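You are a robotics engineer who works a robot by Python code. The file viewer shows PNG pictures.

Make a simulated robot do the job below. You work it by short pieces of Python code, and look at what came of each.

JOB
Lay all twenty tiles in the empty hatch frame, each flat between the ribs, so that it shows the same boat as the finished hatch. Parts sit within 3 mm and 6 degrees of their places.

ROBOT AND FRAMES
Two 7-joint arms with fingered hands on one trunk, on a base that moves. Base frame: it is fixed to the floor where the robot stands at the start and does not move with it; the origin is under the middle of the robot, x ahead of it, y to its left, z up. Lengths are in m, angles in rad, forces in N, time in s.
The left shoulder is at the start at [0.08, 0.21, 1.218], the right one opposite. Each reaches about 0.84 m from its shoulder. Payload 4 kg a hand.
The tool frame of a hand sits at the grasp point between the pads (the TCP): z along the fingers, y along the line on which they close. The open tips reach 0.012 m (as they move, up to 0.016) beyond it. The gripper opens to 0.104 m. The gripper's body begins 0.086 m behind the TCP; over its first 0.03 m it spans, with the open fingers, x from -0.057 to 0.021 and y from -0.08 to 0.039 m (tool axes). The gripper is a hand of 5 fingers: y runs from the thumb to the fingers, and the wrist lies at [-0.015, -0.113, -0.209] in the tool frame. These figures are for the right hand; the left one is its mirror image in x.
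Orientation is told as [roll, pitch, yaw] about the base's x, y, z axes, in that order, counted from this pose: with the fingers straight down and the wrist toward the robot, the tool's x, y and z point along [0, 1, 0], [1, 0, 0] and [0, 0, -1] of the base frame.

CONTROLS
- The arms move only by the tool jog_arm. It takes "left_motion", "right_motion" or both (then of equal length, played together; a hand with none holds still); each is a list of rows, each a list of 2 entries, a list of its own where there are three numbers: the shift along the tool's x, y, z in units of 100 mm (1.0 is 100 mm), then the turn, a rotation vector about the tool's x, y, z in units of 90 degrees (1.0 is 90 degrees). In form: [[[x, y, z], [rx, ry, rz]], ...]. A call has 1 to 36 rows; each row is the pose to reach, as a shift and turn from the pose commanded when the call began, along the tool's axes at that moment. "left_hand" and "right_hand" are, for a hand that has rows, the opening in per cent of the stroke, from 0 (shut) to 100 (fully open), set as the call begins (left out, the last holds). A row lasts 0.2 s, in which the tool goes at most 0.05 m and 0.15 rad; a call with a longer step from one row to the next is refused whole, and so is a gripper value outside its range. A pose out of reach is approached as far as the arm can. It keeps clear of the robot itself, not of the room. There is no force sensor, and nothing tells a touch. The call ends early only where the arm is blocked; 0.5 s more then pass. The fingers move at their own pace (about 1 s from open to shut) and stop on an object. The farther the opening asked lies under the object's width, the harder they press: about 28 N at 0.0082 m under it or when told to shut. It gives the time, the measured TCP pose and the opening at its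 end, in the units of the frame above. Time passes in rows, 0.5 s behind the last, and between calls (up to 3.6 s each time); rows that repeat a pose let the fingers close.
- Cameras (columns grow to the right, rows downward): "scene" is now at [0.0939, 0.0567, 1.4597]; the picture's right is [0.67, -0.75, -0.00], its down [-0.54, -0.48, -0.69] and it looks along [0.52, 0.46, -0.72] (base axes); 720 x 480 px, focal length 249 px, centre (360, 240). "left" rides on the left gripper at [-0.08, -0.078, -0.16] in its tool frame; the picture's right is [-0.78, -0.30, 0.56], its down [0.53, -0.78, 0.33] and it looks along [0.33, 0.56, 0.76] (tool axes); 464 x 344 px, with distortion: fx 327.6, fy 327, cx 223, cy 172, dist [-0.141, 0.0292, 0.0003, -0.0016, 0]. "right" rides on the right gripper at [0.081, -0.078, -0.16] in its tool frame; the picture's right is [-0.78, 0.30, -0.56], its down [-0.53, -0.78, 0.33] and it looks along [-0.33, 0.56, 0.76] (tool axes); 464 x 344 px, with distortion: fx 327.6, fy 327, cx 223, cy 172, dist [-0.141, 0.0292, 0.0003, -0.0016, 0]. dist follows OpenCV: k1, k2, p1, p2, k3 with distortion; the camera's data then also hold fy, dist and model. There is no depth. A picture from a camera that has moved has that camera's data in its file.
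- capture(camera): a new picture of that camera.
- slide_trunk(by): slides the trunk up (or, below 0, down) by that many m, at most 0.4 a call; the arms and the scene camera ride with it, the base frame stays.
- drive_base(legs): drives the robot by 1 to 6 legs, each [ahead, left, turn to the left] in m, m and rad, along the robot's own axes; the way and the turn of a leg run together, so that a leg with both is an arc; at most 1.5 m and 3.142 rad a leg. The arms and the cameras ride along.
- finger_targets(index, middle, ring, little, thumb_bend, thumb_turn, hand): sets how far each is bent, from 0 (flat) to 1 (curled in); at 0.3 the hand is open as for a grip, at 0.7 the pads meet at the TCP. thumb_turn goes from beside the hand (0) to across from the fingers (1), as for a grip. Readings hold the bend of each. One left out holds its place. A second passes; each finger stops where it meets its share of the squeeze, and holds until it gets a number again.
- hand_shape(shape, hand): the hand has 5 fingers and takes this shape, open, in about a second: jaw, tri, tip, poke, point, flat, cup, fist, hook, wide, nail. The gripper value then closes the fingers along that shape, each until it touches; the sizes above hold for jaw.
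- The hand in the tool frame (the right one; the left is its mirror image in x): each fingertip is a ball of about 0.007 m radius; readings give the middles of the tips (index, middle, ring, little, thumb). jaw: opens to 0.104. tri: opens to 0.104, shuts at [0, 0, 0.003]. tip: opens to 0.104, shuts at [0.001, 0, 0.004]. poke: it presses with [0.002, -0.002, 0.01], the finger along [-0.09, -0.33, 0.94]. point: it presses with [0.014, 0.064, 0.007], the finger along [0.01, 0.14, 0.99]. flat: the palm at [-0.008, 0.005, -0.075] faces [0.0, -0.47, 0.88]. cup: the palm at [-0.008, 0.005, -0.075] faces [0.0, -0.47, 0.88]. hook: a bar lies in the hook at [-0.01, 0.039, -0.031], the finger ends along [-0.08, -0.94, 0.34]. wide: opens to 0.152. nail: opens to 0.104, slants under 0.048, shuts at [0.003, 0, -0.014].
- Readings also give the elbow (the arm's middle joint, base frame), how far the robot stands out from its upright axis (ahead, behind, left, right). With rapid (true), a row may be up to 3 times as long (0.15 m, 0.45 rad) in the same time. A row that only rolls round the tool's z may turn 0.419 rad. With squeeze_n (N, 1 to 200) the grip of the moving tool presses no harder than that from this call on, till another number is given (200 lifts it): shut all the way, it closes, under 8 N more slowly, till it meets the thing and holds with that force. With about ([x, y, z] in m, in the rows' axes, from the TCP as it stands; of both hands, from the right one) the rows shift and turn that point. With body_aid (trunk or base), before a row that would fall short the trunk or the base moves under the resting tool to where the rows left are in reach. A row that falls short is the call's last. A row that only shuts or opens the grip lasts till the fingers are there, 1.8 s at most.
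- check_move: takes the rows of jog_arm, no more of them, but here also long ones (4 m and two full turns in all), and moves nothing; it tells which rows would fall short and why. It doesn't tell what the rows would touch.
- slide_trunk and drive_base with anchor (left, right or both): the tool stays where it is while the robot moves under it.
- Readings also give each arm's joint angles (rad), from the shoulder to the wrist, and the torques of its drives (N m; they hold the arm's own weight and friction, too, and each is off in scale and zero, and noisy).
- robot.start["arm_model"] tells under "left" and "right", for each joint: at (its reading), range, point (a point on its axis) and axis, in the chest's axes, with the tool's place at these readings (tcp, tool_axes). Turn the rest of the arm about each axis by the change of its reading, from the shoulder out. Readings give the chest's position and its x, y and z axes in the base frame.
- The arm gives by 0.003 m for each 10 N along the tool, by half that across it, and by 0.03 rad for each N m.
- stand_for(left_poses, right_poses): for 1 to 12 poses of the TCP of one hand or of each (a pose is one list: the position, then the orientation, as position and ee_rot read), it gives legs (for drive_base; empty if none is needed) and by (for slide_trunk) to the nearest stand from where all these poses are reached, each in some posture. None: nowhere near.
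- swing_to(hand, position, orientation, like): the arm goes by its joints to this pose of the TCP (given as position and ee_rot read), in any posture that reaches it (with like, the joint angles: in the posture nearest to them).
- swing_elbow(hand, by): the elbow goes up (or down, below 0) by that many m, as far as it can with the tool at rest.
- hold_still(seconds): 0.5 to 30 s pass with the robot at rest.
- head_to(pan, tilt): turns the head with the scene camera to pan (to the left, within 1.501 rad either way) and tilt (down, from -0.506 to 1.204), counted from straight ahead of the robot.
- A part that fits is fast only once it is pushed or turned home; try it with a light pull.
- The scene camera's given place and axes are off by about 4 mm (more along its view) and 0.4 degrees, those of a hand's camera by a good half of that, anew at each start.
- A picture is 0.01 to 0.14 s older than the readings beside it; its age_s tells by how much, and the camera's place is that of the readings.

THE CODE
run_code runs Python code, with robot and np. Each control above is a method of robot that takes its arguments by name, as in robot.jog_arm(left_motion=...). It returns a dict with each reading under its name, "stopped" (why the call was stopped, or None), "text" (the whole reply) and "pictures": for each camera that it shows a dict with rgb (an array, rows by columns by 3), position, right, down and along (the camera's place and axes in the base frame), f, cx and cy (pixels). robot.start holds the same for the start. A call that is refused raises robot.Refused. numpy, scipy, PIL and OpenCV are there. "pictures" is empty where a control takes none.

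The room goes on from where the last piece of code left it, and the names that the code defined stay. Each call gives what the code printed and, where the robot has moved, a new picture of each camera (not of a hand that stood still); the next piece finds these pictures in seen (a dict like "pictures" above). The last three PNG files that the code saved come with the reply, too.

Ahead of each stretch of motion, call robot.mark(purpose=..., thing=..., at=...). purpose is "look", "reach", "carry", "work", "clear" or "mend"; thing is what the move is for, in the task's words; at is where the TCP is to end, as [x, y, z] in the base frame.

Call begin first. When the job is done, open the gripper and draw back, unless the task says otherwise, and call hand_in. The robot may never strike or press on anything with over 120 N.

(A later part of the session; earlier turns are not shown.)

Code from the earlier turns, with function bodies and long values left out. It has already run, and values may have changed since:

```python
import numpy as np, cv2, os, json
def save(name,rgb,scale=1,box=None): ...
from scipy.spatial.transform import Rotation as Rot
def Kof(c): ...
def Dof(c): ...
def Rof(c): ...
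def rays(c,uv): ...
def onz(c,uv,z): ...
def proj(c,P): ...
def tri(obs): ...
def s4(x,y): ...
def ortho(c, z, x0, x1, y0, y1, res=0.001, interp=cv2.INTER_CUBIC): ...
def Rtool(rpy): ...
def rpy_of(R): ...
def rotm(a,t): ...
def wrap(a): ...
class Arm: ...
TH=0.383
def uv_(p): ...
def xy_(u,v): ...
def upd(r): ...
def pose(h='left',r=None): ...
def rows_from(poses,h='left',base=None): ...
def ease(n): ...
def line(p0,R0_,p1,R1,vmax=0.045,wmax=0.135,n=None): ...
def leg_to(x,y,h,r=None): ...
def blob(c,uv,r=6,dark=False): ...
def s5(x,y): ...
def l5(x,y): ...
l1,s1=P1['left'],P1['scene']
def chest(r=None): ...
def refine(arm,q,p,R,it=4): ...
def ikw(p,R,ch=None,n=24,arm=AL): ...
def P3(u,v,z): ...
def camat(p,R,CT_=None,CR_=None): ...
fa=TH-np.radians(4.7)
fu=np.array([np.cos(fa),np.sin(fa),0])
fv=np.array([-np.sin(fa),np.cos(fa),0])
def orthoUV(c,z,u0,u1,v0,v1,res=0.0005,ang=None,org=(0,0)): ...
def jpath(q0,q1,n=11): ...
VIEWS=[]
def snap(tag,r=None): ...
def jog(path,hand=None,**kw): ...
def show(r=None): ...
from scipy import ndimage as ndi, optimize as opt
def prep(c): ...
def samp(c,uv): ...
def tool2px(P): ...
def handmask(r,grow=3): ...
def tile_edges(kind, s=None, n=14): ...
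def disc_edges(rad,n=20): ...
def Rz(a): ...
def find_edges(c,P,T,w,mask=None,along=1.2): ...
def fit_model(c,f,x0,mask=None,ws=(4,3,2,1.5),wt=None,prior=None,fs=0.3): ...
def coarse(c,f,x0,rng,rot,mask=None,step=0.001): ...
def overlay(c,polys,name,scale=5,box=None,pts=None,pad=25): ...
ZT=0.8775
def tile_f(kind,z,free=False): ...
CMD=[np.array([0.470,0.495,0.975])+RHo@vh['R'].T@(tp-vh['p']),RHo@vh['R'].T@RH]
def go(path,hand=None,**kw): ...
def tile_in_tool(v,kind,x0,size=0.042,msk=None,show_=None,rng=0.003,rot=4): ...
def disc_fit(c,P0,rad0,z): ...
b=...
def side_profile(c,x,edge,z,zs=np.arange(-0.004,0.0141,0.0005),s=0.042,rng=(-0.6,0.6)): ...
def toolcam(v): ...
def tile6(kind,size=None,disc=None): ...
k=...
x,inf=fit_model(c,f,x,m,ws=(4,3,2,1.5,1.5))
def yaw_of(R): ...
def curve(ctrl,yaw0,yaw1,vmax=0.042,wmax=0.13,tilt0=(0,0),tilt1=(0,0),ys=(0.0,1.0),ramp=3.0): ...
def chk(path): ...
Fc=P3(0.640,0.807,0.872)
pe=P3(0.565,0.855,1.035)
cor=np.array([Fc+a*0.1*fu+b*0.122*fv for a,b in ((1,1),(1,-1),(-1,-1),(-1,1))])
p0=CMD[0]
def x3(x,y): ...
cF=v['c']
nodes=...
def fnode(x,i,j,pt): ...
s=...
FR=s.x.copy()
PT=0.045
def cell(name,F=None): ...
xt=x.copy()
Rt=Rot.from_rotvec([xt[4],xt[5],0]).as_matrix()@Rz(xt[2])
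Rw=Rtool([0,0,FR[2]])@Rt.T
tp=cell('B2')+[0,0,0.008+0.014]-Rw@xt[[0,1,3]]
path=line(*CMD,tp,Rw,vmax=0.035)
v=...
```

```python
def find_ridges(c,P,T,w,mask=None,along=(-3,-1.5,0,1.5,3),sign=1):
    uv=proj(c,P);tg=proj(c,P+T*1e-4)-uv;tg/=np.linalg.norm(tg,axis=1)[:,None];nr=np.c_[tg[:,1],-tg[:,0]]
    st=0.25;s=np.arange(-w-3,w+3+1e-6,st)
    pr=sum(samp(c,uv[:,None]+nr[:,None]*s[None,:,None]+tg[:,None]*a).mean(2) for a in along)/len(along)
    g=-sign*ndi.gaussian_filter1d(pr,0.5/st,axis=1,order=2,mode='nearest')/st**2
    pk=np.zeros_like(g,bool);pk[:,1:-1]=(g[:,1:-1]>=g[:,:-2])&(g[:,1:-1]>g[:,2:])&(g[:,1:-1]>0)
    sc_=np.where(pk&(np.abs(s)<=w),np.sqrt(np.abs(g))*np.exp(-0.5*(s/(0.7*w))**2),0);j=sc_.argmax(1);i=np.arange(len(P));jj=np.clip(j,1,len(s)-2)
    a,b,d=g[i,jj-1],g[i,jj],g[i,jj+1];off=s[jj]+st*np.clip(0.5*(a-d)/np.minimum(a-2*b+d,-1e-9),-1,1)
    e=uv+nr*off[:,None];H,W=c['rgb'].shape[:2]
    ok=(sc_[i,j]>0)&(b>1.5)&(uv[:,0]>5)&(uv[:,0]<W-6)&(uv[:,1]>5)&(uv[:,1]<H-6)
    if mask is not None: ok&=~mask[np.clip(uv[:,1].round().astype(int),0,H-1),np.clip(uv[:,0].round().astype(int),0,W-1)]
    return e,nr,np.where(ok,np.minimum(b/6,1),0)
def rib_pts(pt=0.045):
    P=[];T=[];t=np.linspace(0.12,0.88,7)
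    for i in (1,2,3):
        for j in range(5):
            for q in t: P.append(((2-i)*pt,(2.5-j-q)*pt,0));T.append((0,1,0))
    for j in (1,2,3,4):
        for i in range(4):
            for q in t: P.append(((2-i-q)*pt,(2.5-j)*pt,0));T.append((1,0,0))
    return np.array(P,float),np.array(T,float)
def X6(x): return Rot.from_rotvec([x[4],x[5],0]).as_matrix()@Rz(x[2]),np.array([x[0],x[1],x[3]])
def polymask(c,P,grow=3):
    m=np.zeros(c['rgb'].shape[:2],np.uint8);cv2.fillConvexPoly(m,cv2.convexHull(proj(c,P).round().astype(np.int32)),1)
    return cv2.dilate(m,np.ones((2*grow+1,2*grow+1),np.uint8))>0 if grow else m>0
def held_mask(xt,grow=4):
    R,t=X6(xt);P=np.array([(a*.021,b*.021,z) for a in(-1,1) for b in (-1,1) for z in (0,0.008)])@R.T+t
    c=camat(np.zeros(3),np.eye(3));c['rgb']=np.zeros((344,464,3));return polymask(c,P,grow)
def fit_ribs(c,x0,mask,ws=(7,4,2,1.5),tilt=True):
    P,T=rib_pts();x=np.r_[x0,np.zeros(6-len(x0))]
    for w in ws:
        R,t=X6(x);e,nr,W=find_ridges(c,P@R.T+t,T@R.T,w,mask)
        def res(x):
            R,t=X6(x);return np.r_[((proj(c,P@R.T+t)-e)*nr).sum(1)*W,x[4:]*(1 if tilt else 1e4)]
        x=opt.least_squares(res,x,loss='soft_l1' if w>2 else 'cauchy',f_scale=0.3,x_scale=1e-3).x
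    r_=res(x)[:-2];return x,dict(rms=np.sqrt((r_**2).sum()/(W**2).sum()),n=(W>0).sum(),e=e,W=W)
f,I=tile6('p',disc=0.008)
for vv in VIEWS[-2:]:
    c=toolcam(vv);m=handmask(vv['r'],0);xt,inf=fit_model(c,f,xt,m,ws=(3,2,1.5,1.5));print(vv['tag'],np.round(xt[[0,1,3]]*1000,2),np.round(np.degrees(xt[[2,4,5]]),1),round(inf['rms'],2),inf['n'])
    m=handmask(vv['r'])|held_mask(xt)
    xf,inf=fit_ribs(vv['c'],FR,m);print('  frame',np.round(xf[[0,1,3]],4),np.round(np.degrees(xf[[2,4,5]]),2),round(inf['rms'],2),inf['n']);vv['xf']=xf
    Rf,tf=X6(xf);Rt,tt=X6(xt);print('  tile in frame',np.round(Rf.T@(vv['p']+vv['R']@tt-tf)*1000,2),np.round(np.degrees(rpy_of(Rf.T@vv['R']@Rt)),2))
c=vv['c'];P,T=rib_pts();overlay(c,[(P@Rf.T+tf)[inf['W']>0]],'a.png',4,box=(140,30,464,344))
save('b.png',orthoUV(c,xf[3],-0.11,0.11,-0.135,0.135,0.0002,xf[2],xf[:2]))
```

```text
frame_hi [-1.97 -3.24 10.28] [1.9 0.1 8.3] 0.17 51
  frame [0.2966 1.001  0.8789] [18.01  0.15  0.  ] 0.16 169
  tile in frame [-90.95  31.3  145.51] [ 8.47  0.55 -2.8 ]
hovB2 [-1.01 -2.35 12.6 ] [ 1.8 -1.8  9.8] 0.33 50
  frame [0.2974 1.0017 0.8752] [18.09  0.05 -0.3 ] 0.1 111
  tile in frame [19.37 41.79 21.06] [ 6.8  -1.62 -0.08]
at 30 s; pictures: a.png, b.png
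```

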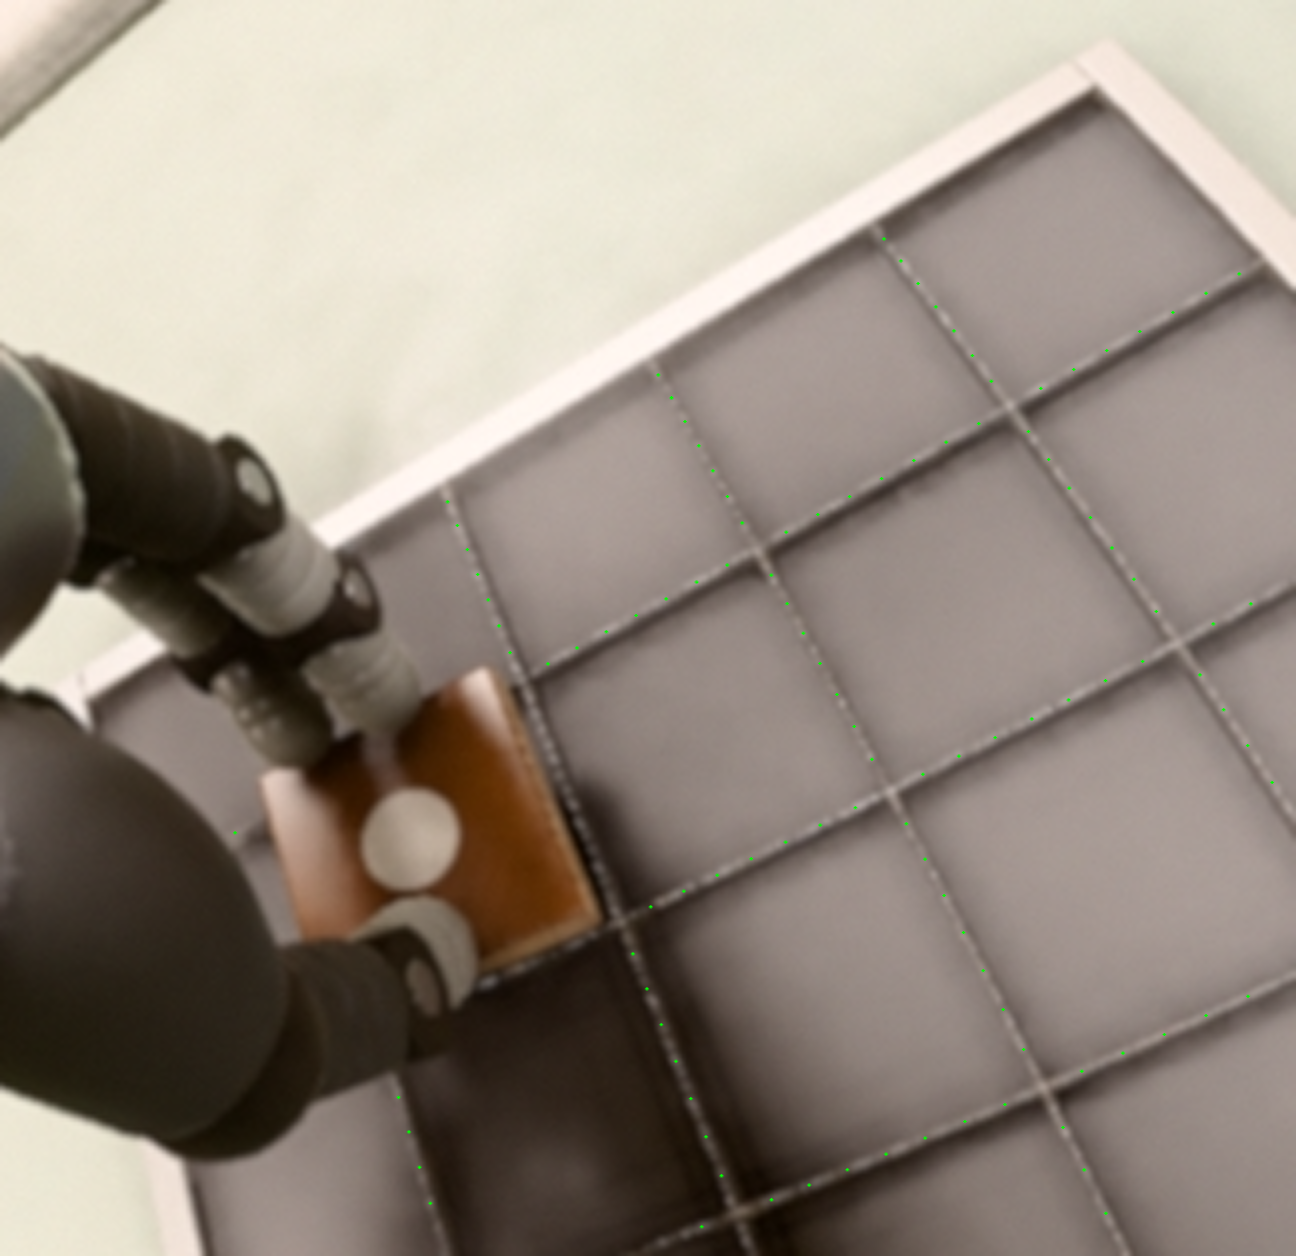

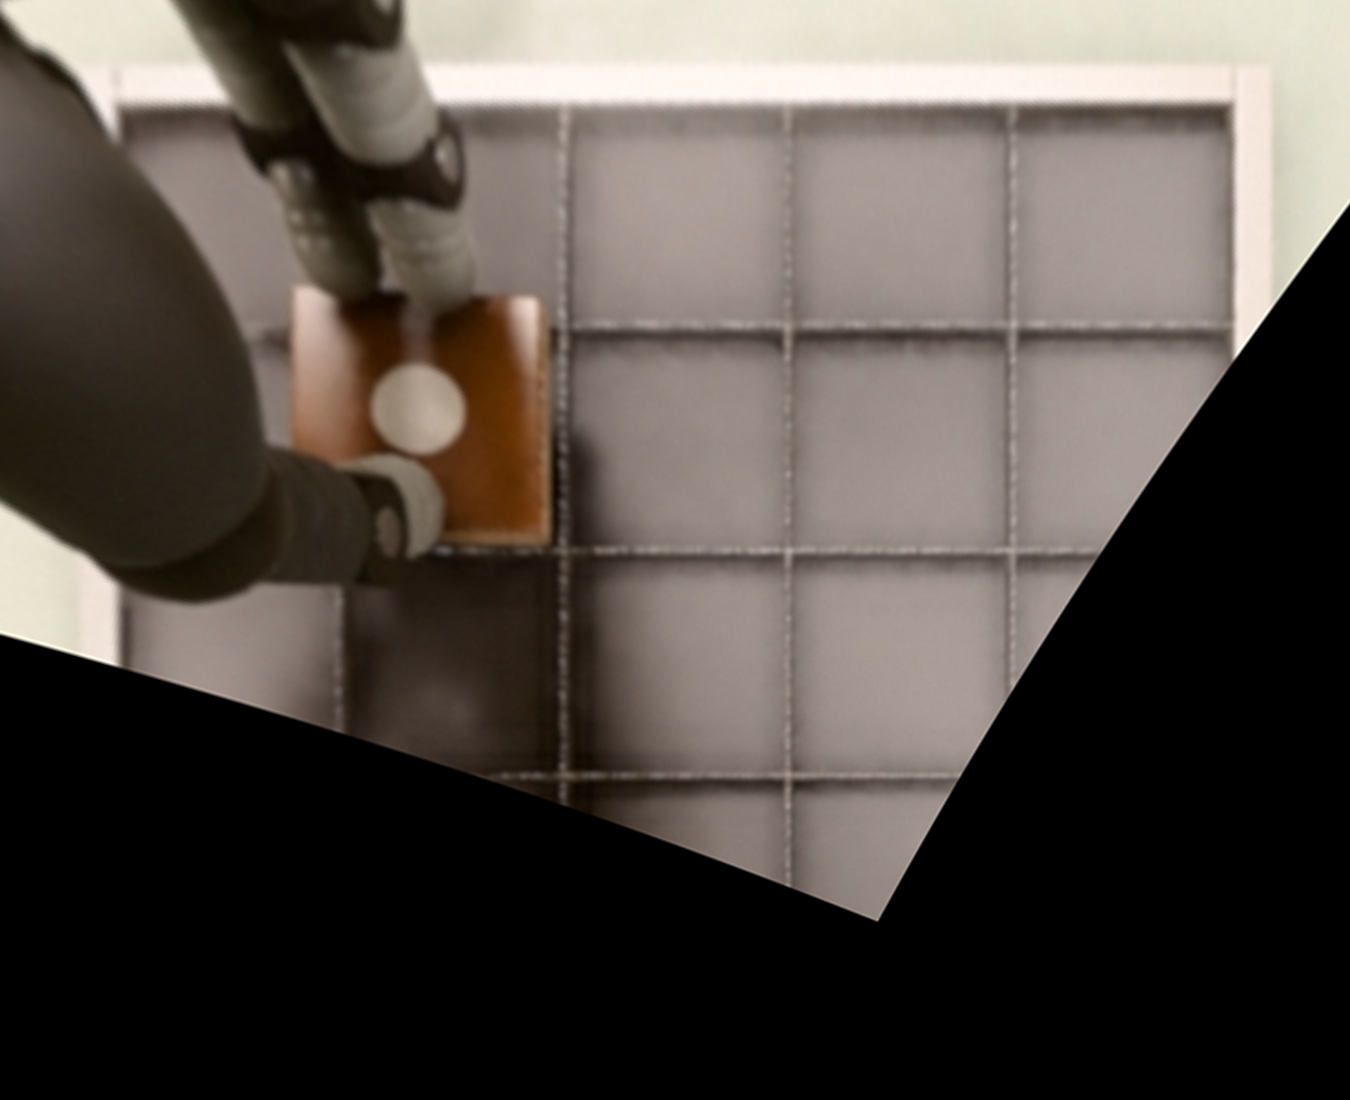

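```python
import matplotlib
matplotlib.use('Agg')
import matplotlib.pyplot as plt
from scipy.special import erf
def esf(c,P0,P1,w=6):
    # raw pixels near a projected straight 3D edge, by signed distance
    uv=proj(c,np.linspace(P0,P1,200));im=np.asarray(c['rgb'],float)
    x0,y0=np.floor(uv.min(0)-w).astype(int);x1,y1=np.ceil(uv.max(0)+w).astype(int)
    yy,xx=np.mgrid[y0:y1,x0:x1];Q=np.c_[xx.ravel(),yy.ravel()];d=np.linalg.norm(Q[:,None]-uv[None],axis=2);k=d.argmin(1)
    ok=(k>0)&(k<199)&(d.min(1)<w);k=k[ok];Q=Q[ok];tg=uv[k+1]-uv[k-1];tg/=np.linalg.norm(tg,axis=1)[:,None]
    return (Q-uv[k])[:,0]*tg[:,1]-(Q-uv[k])[:,1]*tg[:,0],im[Q[:,1],Q[:,0]]
fig,ax=plt.subplots(1,2,figsize=(12,5))
c=VIEWS[-1]['c'];Rf,tf=X6(VIEWS[-1]['xf'])
s_,val=esf(c,Rf@[-0.02,-0.1115,0]+tf+Rf@[0.07,0,0],Rf@[0.08,-0.1115,0]+tf);ax[0].plot(s_,val,'.',ms=3)
c=VIEWS[4]['c'];print(VIEWS[4]['tag'])
c2=VIEWS[5]['c'];b=disc_fit(c2,onz(c2,blob(c2,(396,236),22),ZT)[0],0.008,ZT)[0]
yy,xx=np.mgrid[205:268,365:428];Q=np.c_[xx.ravel(),yy.ravel()];rr_=np.linalg.norm(onz(c2,Q,ZT)[:,:2]-b[:2],axis=1)*1000;k=np.abs(rr_-8)<3.5
ax[1].plot(rr_[k],c2['rgb'][Q[k,1],Q[k,0]],'.',ms=2);ax[1].grid();ax[0].grid();plt.tight_layout();plt.savefig('a.png',dpi=90);plt.close()
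```

```text
Traceback (most recent call last):
  File "code37", line 2, in <module>
    import matplotlib
ModuleNotFoundError: No module named 'matplotlib'
at 30 s; pictures: none, as the robot has not moved
```

```python
from scipy.special import erf
def esf(c,P0,P1,w=6):
    uv=proj(c,np.linspace(P0,P1,200));im=np.asarray(c['rgb'],float)
    x0,y0=np.floor(uv.min(0)-w).astype(int);x1,y1=np.ceil(uv.max(0)+w).astype(int)
    yy,xx=np.mgrid[max(y0,0):min(y1,344),max(x0,0):min(x1,464)];Q=np.c_[xx.ravel(),yy.ravel()];d=np.linalg.norm(Q[:,None]-uv[None],axis=2);k=d.argmin(1)
    ok=(k>0)&(k<199)&(d.min(1)<w);k=k[ok];Q=Q[ok];tg=uv[k+1]-uv[k-1];tg/=np.linalg.norm(tg,axis=1)[:,None]
    return (Q-uv[k])[:,0]*tg[:,1]-(Q-uv[k])[:,1]*tg[:,0],im[Q[:,1],Q[:,0]]
def gam_test(s_,val):
    for g in (1,1.5,2.2,3):
        out=[]
        for ch in range(3):
            fn=lambda p:(p[0]**g+(p[1]**g-p[0]**g)*0.5*(1+erf((s_-p[2])/p[3]/2**.5)))**(1/g)-val[:,ch]
            o=opt.least_squares(fn,[val[s_<-2,ch].mean(),val[s_>2,ch].mean(),0,1]);out.append((round(o.x[2],2),round(o.x[3],2),round(o.fun.std(),2)))
        print(g,np.array(out).tolist())
print([q['tag'] for q in VIEWS])
c2=VIEWS[5]['c'];b=disc_fit(c2,onz(c2,blob(c2,(396,236),22),ZT)[0],0.008,ZT)[0]
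yy,xx=np.mgrid[205:268,365:428];Q=np.c_[xx.ravel(),yy.ravel()];rr_=(np.linalg.norm(onz(c2,Q,ZT)[:,:2]-b[:2],axis=1)*1000-8)*2.25;k=np.abs(rr_)<5
val=c2['rgb'][Q[k,1],Q[k,0]].astype(float);s_=rr_[k]
for a in np.arange(-4,4.1,0.5): print(a,np.round(val[np.abs(s_-a)<0.25].mean(0)))
gam_test(s_,val)
```

```text
['stand', 'way1', 'hover20', 'low20', 'low20b', 'touch1', 'pre1', 'grip1', 'lift1', 'hold1', 'frame_hi', 'hovB2']
-4.0 [237. 221. 206.]
-3.5 [238. 221. 206.]
-3.0 [238. 221. 205.]
-2.5 [239. 221. 205.]
-2.0 [238. 218. 201.]
-1.5 [233. 210. 191.]
-1.0 [224. 197. 175.]
-0.5 [205. 173. 148.]
0.0 [185. 147. 118.]
0.5 [163. 119.  84.]
1.0 [147.  97.  57.]
1.5 [138.  84.  38.]
2.0 [137.  78.  29.]
2.5 [138.  77.  24.]
3.0 [140.  78.  22.]
3.5 [140.  78.  21.]
4.0 [141.  78.  21.]
1 [[-0.11, 0.81, 2.82], [-0.06, 0.97, 2.59], [0.05, 1.1, 2.6]]
1.5 [[-0.18, 0.81, 2.8], [-0.21, 0.95, 2.55], [-0.24, 1.03, 2.66]]
2.2 [[-0.27, 0.8, 2.79], [-0.39, 0.93, 2.53], [-0.54, 0.95, 2.75]]
3 [[-0.36, 0.8, 2.77], [-0.58, 0.9, 2.54], [-0.78, 0.87, 2.85]]
at 30 s; pictures: none, as the robot has not moved
```

```python
TT=0.008
def dbl_edges(c,P,T,Pb,w,mask):
    # top edge P with a visible side face down to Pb: three-level profile fit
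    uv=proj(c,P);tg=proj(c,P+T*1e-4)-uv;tg/=np.linalg.norm(tg,axis=1)[:,None];nr=np.c_[tg[:,1],-tg[:,0]]
    sw=((proj(c,Pb)-uv)*nr).sum(1);nr=nr*np.sign(sw)[:,None];sw=np.abs(sw)
    E1=[];E2=[];W1=[];W2=[];H,Wd=c['rgb'].shape[:2]
    for i in range(len(P)):
        s=np.arange(-w-2.5,sw[i]+w+2.5,0.5)
        pr=sum(samp(c,uv[i]+nr[i]*s[:,None]+tg[i]*a) for a in (-1.5,0,1.5))/3
        d1=np.arange(-w,w+.01,0.1);dd=np.arange(-0.9,0.91,0.15)*min(1,w/2)
        A,B=np.meshgrid(d1,dd,indexing='ij');a=A.ravel();b=a+np.maximum(sw[i]+B.ravel(),0.8)
        h1=0.5*(1+erf((s[None]-a[:,None])/1.03/2**.5));h2=0.5*(1+erf((s[None]-b[:,None])/1.03/2**.5))
        M=np.stack([1-h1,h1-h2,h2],2);G=np.einsum('nsk,nsl->nkl',M,M)+1e-6*np.eye(3);co=np.linalg.solve(G,np.einsum('nsk,sc->nkc',M,pr))
        rs=((np.einsum('nsk,nkc->nsc',M,co)-pr)**2).sum((1,2));k=(rs*(1+0.15*(a/w)**2+0.3*B.ravel()**2)).argmin()
        rms=np.sqrt(rs[k]/len(s));c1=np.linalg.norm(co[k,0]-co[k,1]);c2=np.linalg.norm(co[k,2]-co[k,1])
        E1.append(uv[i]+nr[i]*a[k]);E2.append(uv[i]+nr[i]*b[k]);ok=abs(a[k])<w-0.05
        for e in (uv[i]-2*nr[i],uv[i]+nr[i]*(sw[i]+1)):
            ok&=(3<e[0]<Wd-4)and(3<e[1]<H-4)and not(mask is not None and mask[int(round(np.clip(e[1],0,H-1))),int(round(np.clip(e[0],0,Wd-1)))])
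        W1.append(ok*min(1,c1/(30+10*rms)));W2.append(ok*min(1,c2/(30+10*rms))*0.7)
    return np.array(E1),np.array(E2),nr,np.array(W1),np.array(W2)
DISC={'port':0.008}
def fit_tile(c,kind,x0,mask,up=1,ws=(3,2,1.5),sig=None,bias=0.0,ref=None):
    # x: x,y,yaw,z(top),tilt x,tilt y ; up=+1 if z points up, -1 in the tool frame; sig: prior widths of (z,tx,ty)
    P,T,I=tile_edges(kind,0.042)
    if kind in DISC:
        a,b,d=disc_edges(DISC[kind],24);P=np.vstack([P,a]);T=np.vstack([T,b]);I=np.r_[I,d]
    N=np.where((I<4)[:,None],np.c_[T[:,1],-T[:,0],0*I],0);Pb=P-[0,0,up*TT]
    x=np.array(x0,float);ref=np.array(x0 if ref is None else ref,float);sig=np.array(sig if sig is not None else (1,1,1.));cp=np.array(c['position'])
    for w in ws:
        R,t=X6(x);Pw=P@R.T+t;Tw=T@R.T;Pbw=Pb@R.T+t
        e,nr,W=find_edges(c,Pw,Tw,w,mask)
        sw=np.abs(((proj(c,Pbw)-proj(c,Pw))*nr).sum(1));vis=(((cp-Pw)*(N@R.T)).sum(1)>0)&(sw>1.2)
        e2=e.copy();W2=W*0
        if vis.any(): e[vis],e2[vis],nr[vis],W[vis],W2[vis]=dbl_edges(c,Pw[vis],Tw[vis],Pbw[vis],w,mask)
        def res(x):
            R,t=X6(x)
            return np.r_[((proj(c,P@R.T+t)-e)*nr).sum(1)*W,((proj(c,Pb@R.T+t)-e2)*nr).sum(1)*W2]
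        r0=np.zeros(2*len(P));ww=np.ones(2*len(P))
        for it in range(5):
            x=opt.least_squares(lambda x:np.r_[res(x)*ww,0.6*(x[3:]-ref[3:])/sig],x,x_scale=[1e-3,1e-3,.02,1e-3,.05,.05],max_nfev=6).x
            ww=1/np.sqrt(1+(res(x)/(0.25*w if w>2 else 0.3))**2)
    r_=res(x);Wa=np.r_[W,W2];rr=r_[:len(P)]/np.maximum(W,1e-6)
    return x,dict(rms=round(float(np.sqrt(np.minimum(r_**2,1).sum()/(Wa**2).sum())),2),n=int((Wa>0).sum()),per=[round(float(np.average(rr[I==k],weights=W[I==k])),2) if W[I==k].sum()>0 else None for k in range(6)],e=np.vstack([e[W>0.2],e2[W2>0.2]]))
def tile_outline(x,up=1,kind='x'):
    P,T,I=tile_edges(kind,0.042);R,t=X6(x);return [P@R.T+t,(P[I<4]-[0,0,up*TT])@R.T+t]
def fmt(x): return f'xyz {np.round(np.array(x)[[0,1,3]]*1000,2)} yaw,tx,ty {np.round(np.degrees(np.array(x)[[2,4,5]]),2)}'
ims=[]
for vv in VIEWS[5:]:
    c=toolcam(vv);m=handmask(vv['r'],0);z0={'touch1':0.002,'pre1':0.005,'grip1':0.007}.get(vv['tag'],0.0095)
    p_=onz(c,blob(c,(238,236),19),z0)[0]
    x,inf=fit_tile(c,'port',[p_[0],p_[1],0.03,z0,0,0],m,up=-1,ws=(2,1.5,1.5,1.2),sig=(0.01,0.2,0.3));print(vv['tag'],fmt(x),inf['rms'],inf['n'],inf['per'])
    if vv['tag'] in('hold1','hovB2'): ims.append(overlay(c,tile_outline(x,-1),None,8,box=(195,185,300,290)))
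save('a.png',np.hstack(ims))
```

```text
touch1 xyz [-1.88 -0.39  1.04] yaw,tx,ty [ 2.24 -0.97 -2.68] 0.42 95 [-0.02, 0.1, 0.4, -0.05, None, 0.05]
pre1 xyz [-2.42  0.01  3.93] yaw,tx,ty [ 2.34 -0.69 -2.3 ] 0.4 94 [-0.02, 0.08, 0.59, -0.09, None, 0.08]
grip1 xyz [-0.18 -0.93 10.7 ] yaw,tx,ty [ 2.32 -2.31  1.36] 0.27 74 [0.04, -0.1, 0.0, -0.1, None, -0.06]
lift1 xyz [-2.75 -3.92  8.3 ] yaw,tx,ty [1.59 0.78 1.91] 0.23 67 [0.05, 0.43, -0.04, -0.03, None, 0.03]
hold1 xyz [-2.76 -3.92  8.27] yaw,tx,ty [1.67 0.76 1.96] 0.22 67 [0.04, 0.41, -0.02, -0.02, None, 0.04]
frame_hi xyz [-0.55 -4.27  8.45] yaw,tx,ty [ 2.44 -1.29 -3.99] 0.34 55 [0.01, -0.67, -0.09, 0.11, None, 0.11]
hovB2 xyz [-2.13 -3.51  9.95] yaw,tx,ty [1.6  0.85 7.76] 0.26 67 [0.11, 0.47, 0.04, -0.07, None, -0.01]
at 30 s; pictures: a.png
```

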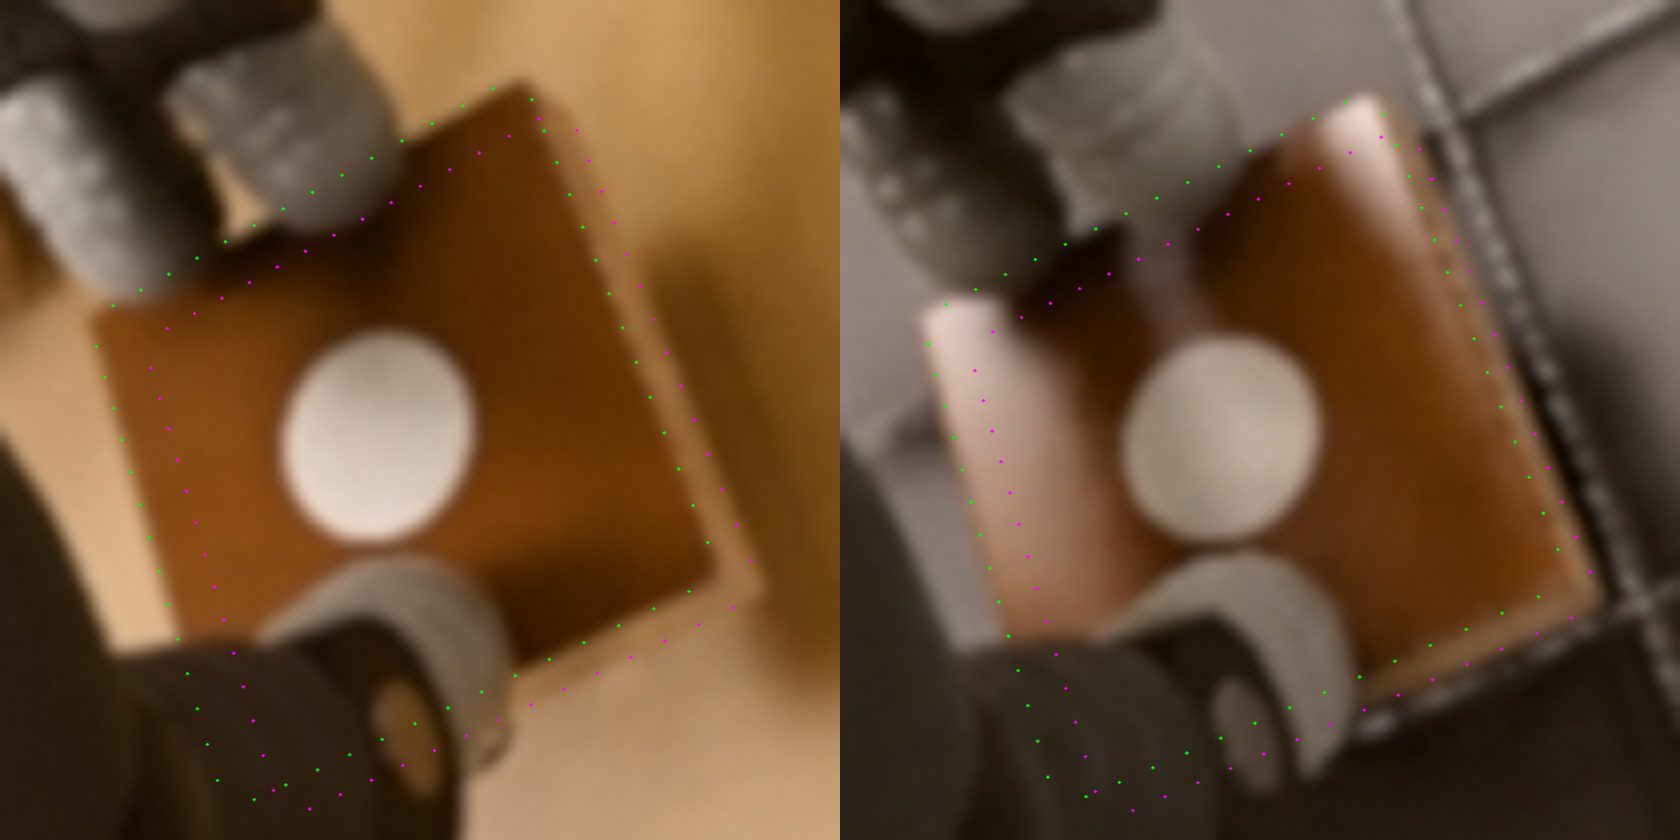

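```python
def edge_offsets(c,x,mask,z=ZT):
    P,T,I=tile_edges('x',0.042);R=Rz(x[2]);t=np.array([x[0],x[1],z]);Pw=P@R.T+t;Tw=T@R.T;N=np.c_[Tw[:,1],-Tw[:,0],0*I];Pb=Pw-[0,0,TT];cp=np.array(c['position'])
    e,nr,W=find_edges(c,Pw,Tw,2,mask);sw=np.abs(((proj(c,Pb)-proj(c,Pw))*nr).sum(1));vis=(((cp-Pw)*N).sum(1)>0)&(sw>1.2);e2=e.copy();W2=W*0
    if vis.any(): e[vis],e2[vis],nr[vis],W[vis],W2[vis]=dbl_edges(c,Pw[vis],Tw[vis],Pb[vis],2,mask)
    o1=((onz(c,e,z)-Pw)*N).sum(1)*1000;o2=((onz(c,e2,z-TT)-Pb)*N).sum(1)*1000;out=''
    for k in range(4):
        m=(I==k)&(W>0.3);m2=(I==k)&(W2>0.15);tn=(((cp-Pw)*N).sum(1)/(cp[2]-z))[I==k].mean()
        out+=f' | tan {tn:+.2f} top {np.median(o1[m]) if m.any() else np.nan:+.2f}'+(f' bot {np.median(o2[m2]):+.2f}' if m2.any() else '')
    return out
for vv in VIEWS[2:9]:
    c=vv['c'];m=handmask(vv['r'],1)
    for nm,p_,a in (('p19',[0.4369,0.4025,ZT],0.385),('p20',[0.5113,0.4527,ZT],-0.475)):
        if nm=='p20' and vv['tag'] not in('low20b','touch1','pre1'): continue
        b=disc_fit(c,onz(c,blob(c,proj(c,p_)[0],20),ZT)[0],0.008,ZT)[0]
        print(vv['tag'],nm,round(b[2]*1000,2),edge_offsets(c,[b[0],b[1],a],m))
# finished hatch: porthole centres in the first two hand views
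pc=[blob(l1,l5(*q),9) for q in ((508,614),(413,736),(319,855))]
for z in (0.870,0.874,0.878):
    Q=onz(l1,pc,z);print(z,np.linalg.norm(np.diff(Q,axis=0),axis=1))
```

```text
hover20 p19 8.04  | tan -0.26 top +0.28 | tan +0.18 top +0.00 bot +0.10 | tan +0.10 top +0.05 | tan -0.34 top -0.03
low20 p19 7.99  | tan -0.35 top -0.04 | tan +0.24 top +0.22 bot +0.33 | tan +0.13 top +0.15 bot +0.31 | tan -0.47 top +0.10
low20b p19 8.0  | tan -0.26 top +0.16 | tan +0.01 top -0.33 | tan +0.03 top +0.27 | tan -0.24 top +0.26
low20b p20 8.02  | tan -0.54 top +0.10 | tan -0.56 top -0.10 | tan +0.31 top +0.58 bot +1.00 | tan +0.33 top -0.21 bot -0.54
touch1 p19 7.99  | tan -0.27 top +0.27 | tan +0.02 top -0.22 | tan +0.01 top +0.21 | tan -0.28 top +0.18
touch1 p20 8.0  | tan -0.61 top +0.13 | tan -0.62 top -0.14 | tan +0.35 top +0.75 bot +0.89 | tan +0.36 top -0.49 bot -0.90
pre1 p19 7.96  | tan -0.27 top +0.29 | tan +0.02 top -0.29 | tan +0.02 top +0.07 | tan -0.28 top +0.11
pre1 p20 7.99  | tan -0.60 top +0.14 | tan -0.61 top -0.16 | tan +0.34 top +0.62 bot +0.90 | tan +0.36 top -0.46 bot -0.93
grip1 p19 7.96  | tan -0.27 top +0.26 | tan +0.02 top -0.27 | tan +0.02 top +0.13 | tan -0.28 top +0.12
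lift1 p19 8.03  | tan -0.21 top +0.29 | tan +0.02 top -0.29 | tan +0.01 top +0.30 | tan -0.22 top +0.29
0.87 [0.04662645 0.04690584]
0.874 [0.04624821 0.04652534]
0.878 [0.04586998 0.04614484]
at 30 s; pictures: none, as the robot has not moved
```

```python
PT=0.046
_rp=rib_pts
def rib_pts(pt=None): return _rp(PT)
def measure(vv,kind,xt0,F0,name,sig=(0.002,0.03,0.2),ref=None,pic=True):
    c=toolcam(vv);xt,it=fit_tile(c,kind,xt0,handmask(vv['r'],0),up=-1,ws=(3,2,1.5,1.2),sig=sig,ref=ref)
    m=handmask(vv['r'])|held_mask(xt);xf,inf=fit_ribs(vv['c'],F0,m)
    Rf,tf=X6(xf);Rt,tt=X6(xt);cc=np.array([(1.5-'ABCD'.index(name[0]))*PT,(3-int(name[1]))*PT,0])
    rel=Rf.T@(vv['p']+vv['R']@(tt+Rt@[0,0,TT])-tf)-cc;rr=rpy_of(Rf.T@vv['R']@Rt)
    print('held',fmt(xt),it['rms'],it['n'],it['per']);print('frame',fmt(xf),round(inf['rms'],2),inf['n'])
    print('tile bottom centre rel. cell (mm)',np.round(rel*1000,2),'rpy',np.round(np.degrees(rr),2))
    if pic:
        P,T=rib_pts();im=overlay(c,tile_outline(xt,-1)+[((P@Rf.T+tf)-vv['p'])@vv['R']],'a.png',8,box=(190,175,320,305))
    return xt,xf,rel,rr
FR=np.array([0.2996,1.0035,np.radians(18.09),0.8709,0,0])
xt=np.array([-0.0021,-0.0035,0.03,0.0097,0.01,0.12])
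xt,FR,rel,rr=measure(VIEWS[-1],'port',xt,FR,'B2',pic=False)
d=X6(FR)[0]@(np.array([0,0,0.0035])-rel);print(d)
tg=CMD[0]+d;Rg=Rz(-rr[2])@CMD[1]
mid=tg+[0,0,0.005]
r=go([(mid,Rg),(tg+[0,0,0.0015],Rg),(tg,Rg)]);v=snap('lowB2')
xt,FR,rel,rr=measure(v,'port',xt,FR,'B2')
```

```text
held xyz [-2.16 -3.54  9.9 ] yaw,tx,ty [1.59 0.73 7.69] 0.25 68 [0.12, 0.4, 0.02, -0.06, None, 0.0]
frame xyz [ 298.36 1002.71  870.86] yaw,tx,ty [18.08  0.04 -0.29] 0.09 110
tile bottom centre rel. cell (mm) [-6.1  -5.28 20.23] rpy [4.58 0.81 0.22]
[ 0.00424541  0.00692217 -0.01670455]
t 31.0 err mm [-0.1 -0.8 -0.6] mrad [-4.  2.  2.] gap 0.0288 q [-0.71 -0.76  2.07  1.23  1.14 -1.19 -0.77]
held xyz [-2.55 -4.01  8.46] yaw,tx,ty [1.61 0.97 3.98] 0.23 69 [-0.07, 0.22, 0.04, -0.04, None, 0.1]
frame xyz [ 299.65 1003.27  870.96] yaw,tx,ty [ 1.803e+01  1.000e-02 -3.400e-01] 0.1 108
tile bottom centre rel. cell (mm) [0.15 1.04 3.79] rpy [0.39 1.07 0.11]
at 31 s; pictures: scene, left, a.png
```

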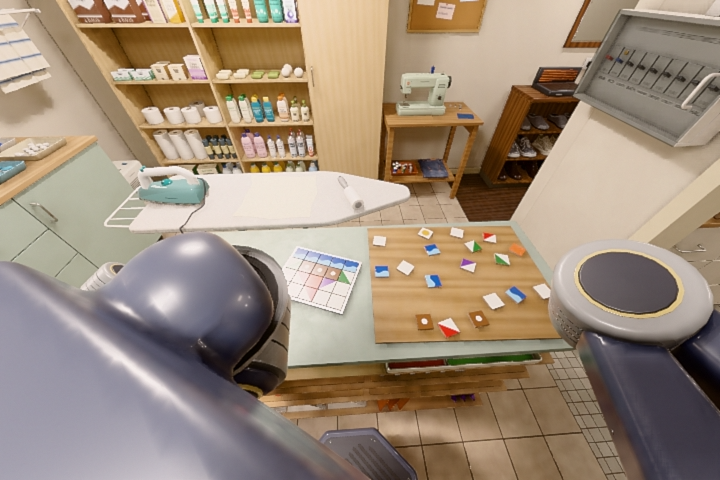

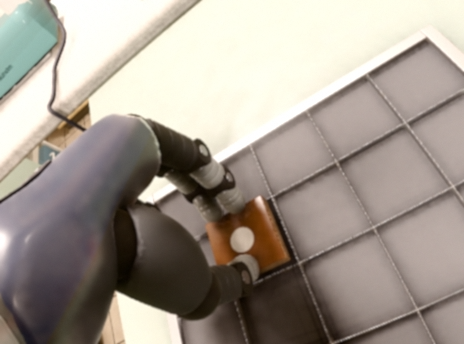

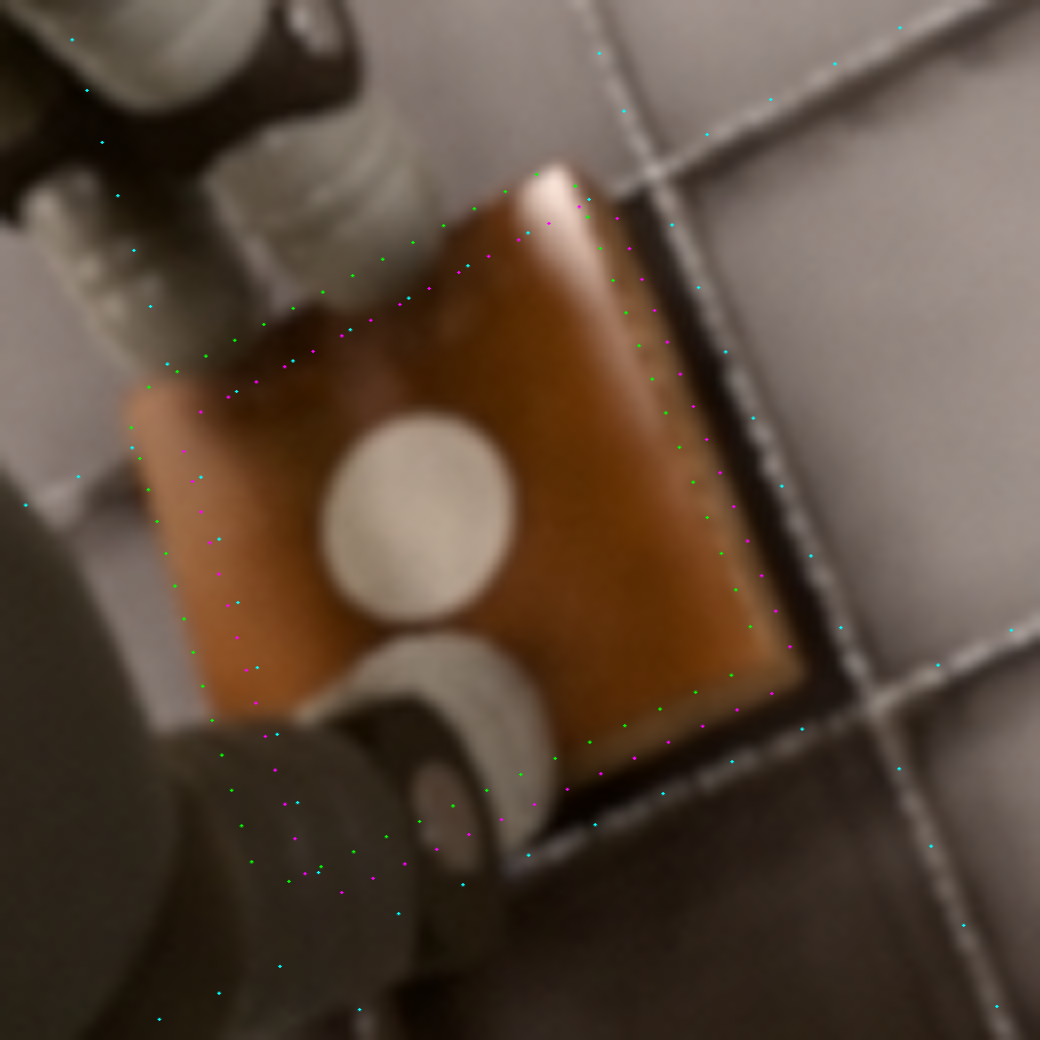

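```python
d=X6(FR)[0]@(np.array([0,0,-0.0025])-rel);tg=CMD[0]+d
r=go([(tg-[0,0,d[2]*0.6],CMD[1]),(tg,CMD[1])]);v=snap('inB2')
xt,FR,rel,rr=measure(v,'port',xt,FR,'B2');print(r['left_fingertips'])
```

```text
t 31.7 err mm [-0.7 -1.7  1.1] mrad [-4.  2.  2.] gap 0.0289 q [-0.71 -0.75  2.07  1.22  1.13 -1.18 -0.77]
held xyz [-3.75 -5.12  7.3 ] yaw,tx,ty [0.15 1.43 6.28] 0.54 61 [0.02, 0.03, -0.03, 0.16, None, -0.1]
frame xyz [ 298.52 1003.35  870.77] yaw,tx,ty [17.97  0.17 -0.32] 0.09 99
tile bottom centre rel. cell (mm) [-0.99 -1.89  0.5 ] rpy [2.56 1.56 1.64]
[[-0.0088, 0.0196, 0.0043], [0.0087, 0.0206, 0.003], [0.0253, -0.005, -0.0655], [0.0371, -0.0049, -0.0708], [-0.0001, -0.0237, 0.0033]]
at 32 s; pictures: scene, left, a.png
```

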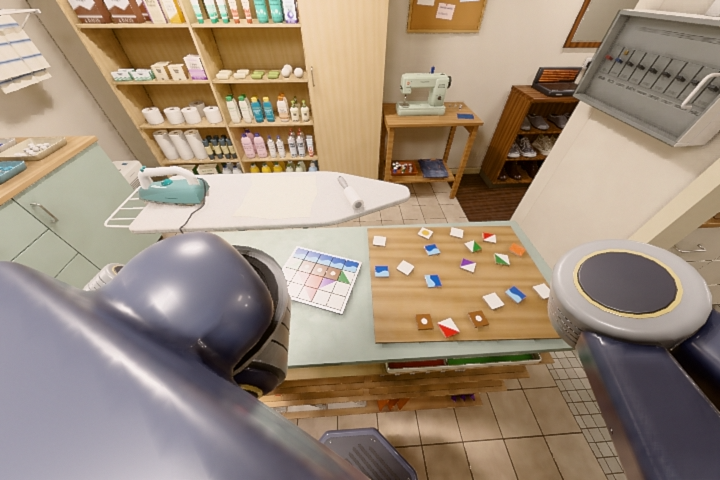

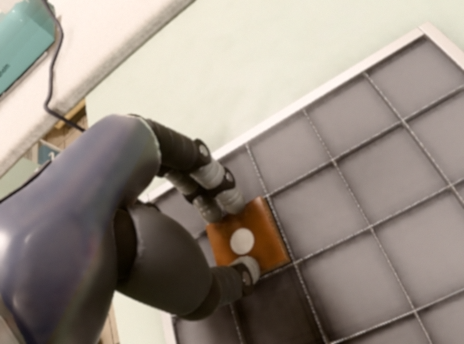

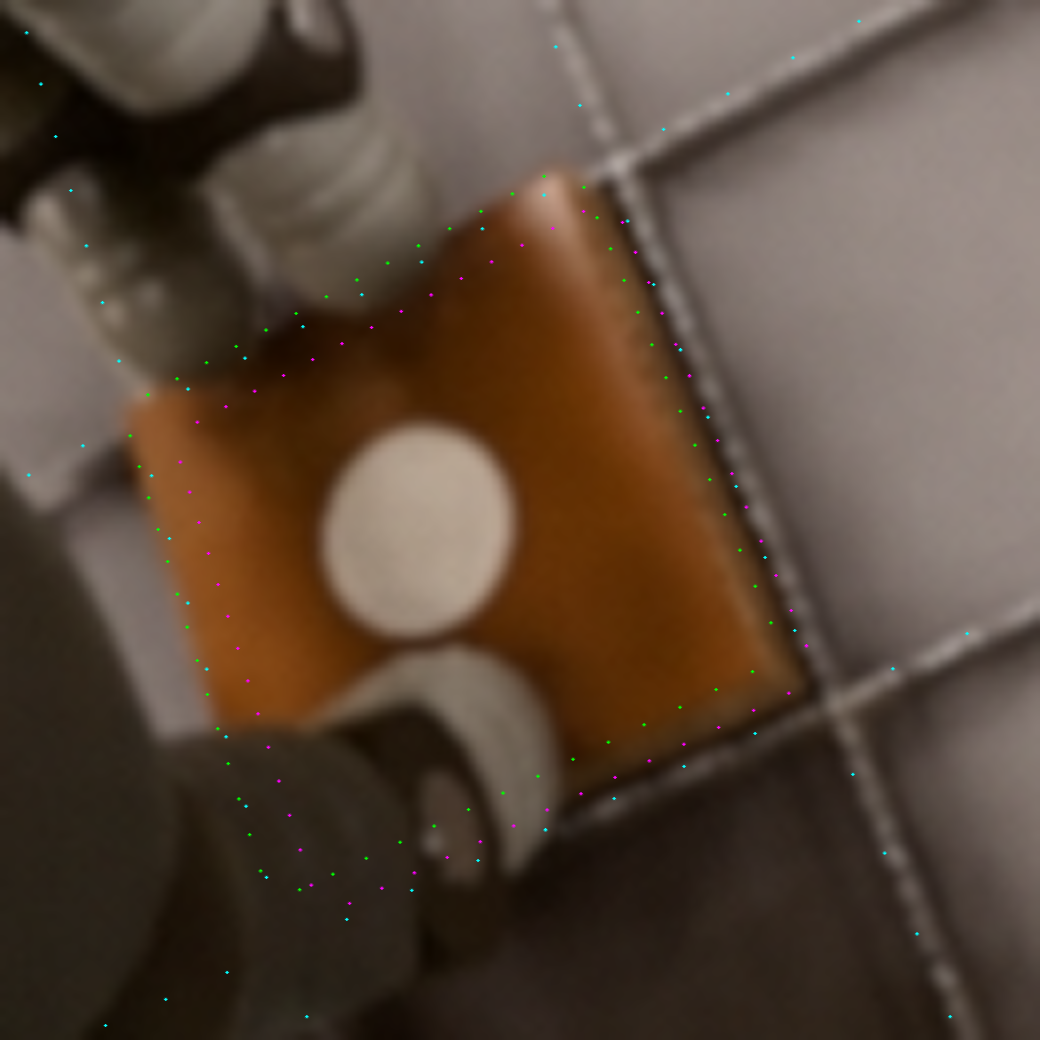

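```python
p0,R0_=CMD[0].copy(),CMD[1].copy()
robot.mark(purpose='clear',thing='porthole tile',at=(p0+[0,0,0.03]).tolist())
r=go([(p0,R0_),(p0,R0_),(p0+[0,0,0.008],R0_),(p0+[0,0,0.022],R0_),(p0+[0,0,0.03],R0_)],hand=50);v=snap('afterB2')
def cellP(name): return np.array([(1.5-'ABCD'.index(name[0]))*PT,(3-int(name[1]))*PT,0])
def cell_mask(c,F,names,grow=2,h=0.0055):
    Rf,tf=X6(F);m=np.zeros(c['rgb'].shape[:2],bool)
    for nm in names:
        m|=polymask(c,(cellP(nm)+np.array([(a*.0225,b*.0225,z) for a in(-1,1) for b in (-1,1) for z in (0,h)]))@Rf.T+tf,grow)
    return m
c=v['c'];m=handmask(r)|cell_mask(c,FR,['B2'])
FR,inf=fit_ribs(c,FR,m);print(fmt(FR),inf['rms'],inf['n'])
Rf,tf=X6(FR);p_=Rf@(cellP('B2')+[0,0,0.005])+tf
x,it=fit_tile(c,'port',[p_[0],p_[1],FR[2],p_[2],FR[4],FR[5]],handmask(r,0),up=1,ws=(3,2,1.5,1.2),sig=(0.005,0.1,0.1))
print(np.round((Rf.T@(x[[0,1,3]]-tf)-cellP('B2'))*1000,2),fmt(x),it['rms'],it['per'])
overlay(c,tile_outline(x)+[rib_pts()[0]@Rf.T+tf],'a.png',8,box=(195,175,325,305));
save('b.png',c['rgb'],8,(195,175,325,305))
```

```text
t 33.8 err mm [ 0.6 -1.4 -0.2] mrad [-4.  2.  3.] gap 0.0519 q [-0.71 -0.78  2.1   1.28  1.13 -1.24 -0.72]
xyz [ 298.75 1002.73  870.65] yaw,tx,ty [17.95  0.13 -0.34] 0.11573771759462918 106
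[-1.11 -1.21  8.7 ] xyz [ 305.71 1052.07  879.49] yaw,tx,ty [18.56  0.29  0.39] 0.33 [-0.1, -0.07, -0.15, -0.03, None, -0.26]
at 34 s; pictures: scene, left, a.png, b.png
```

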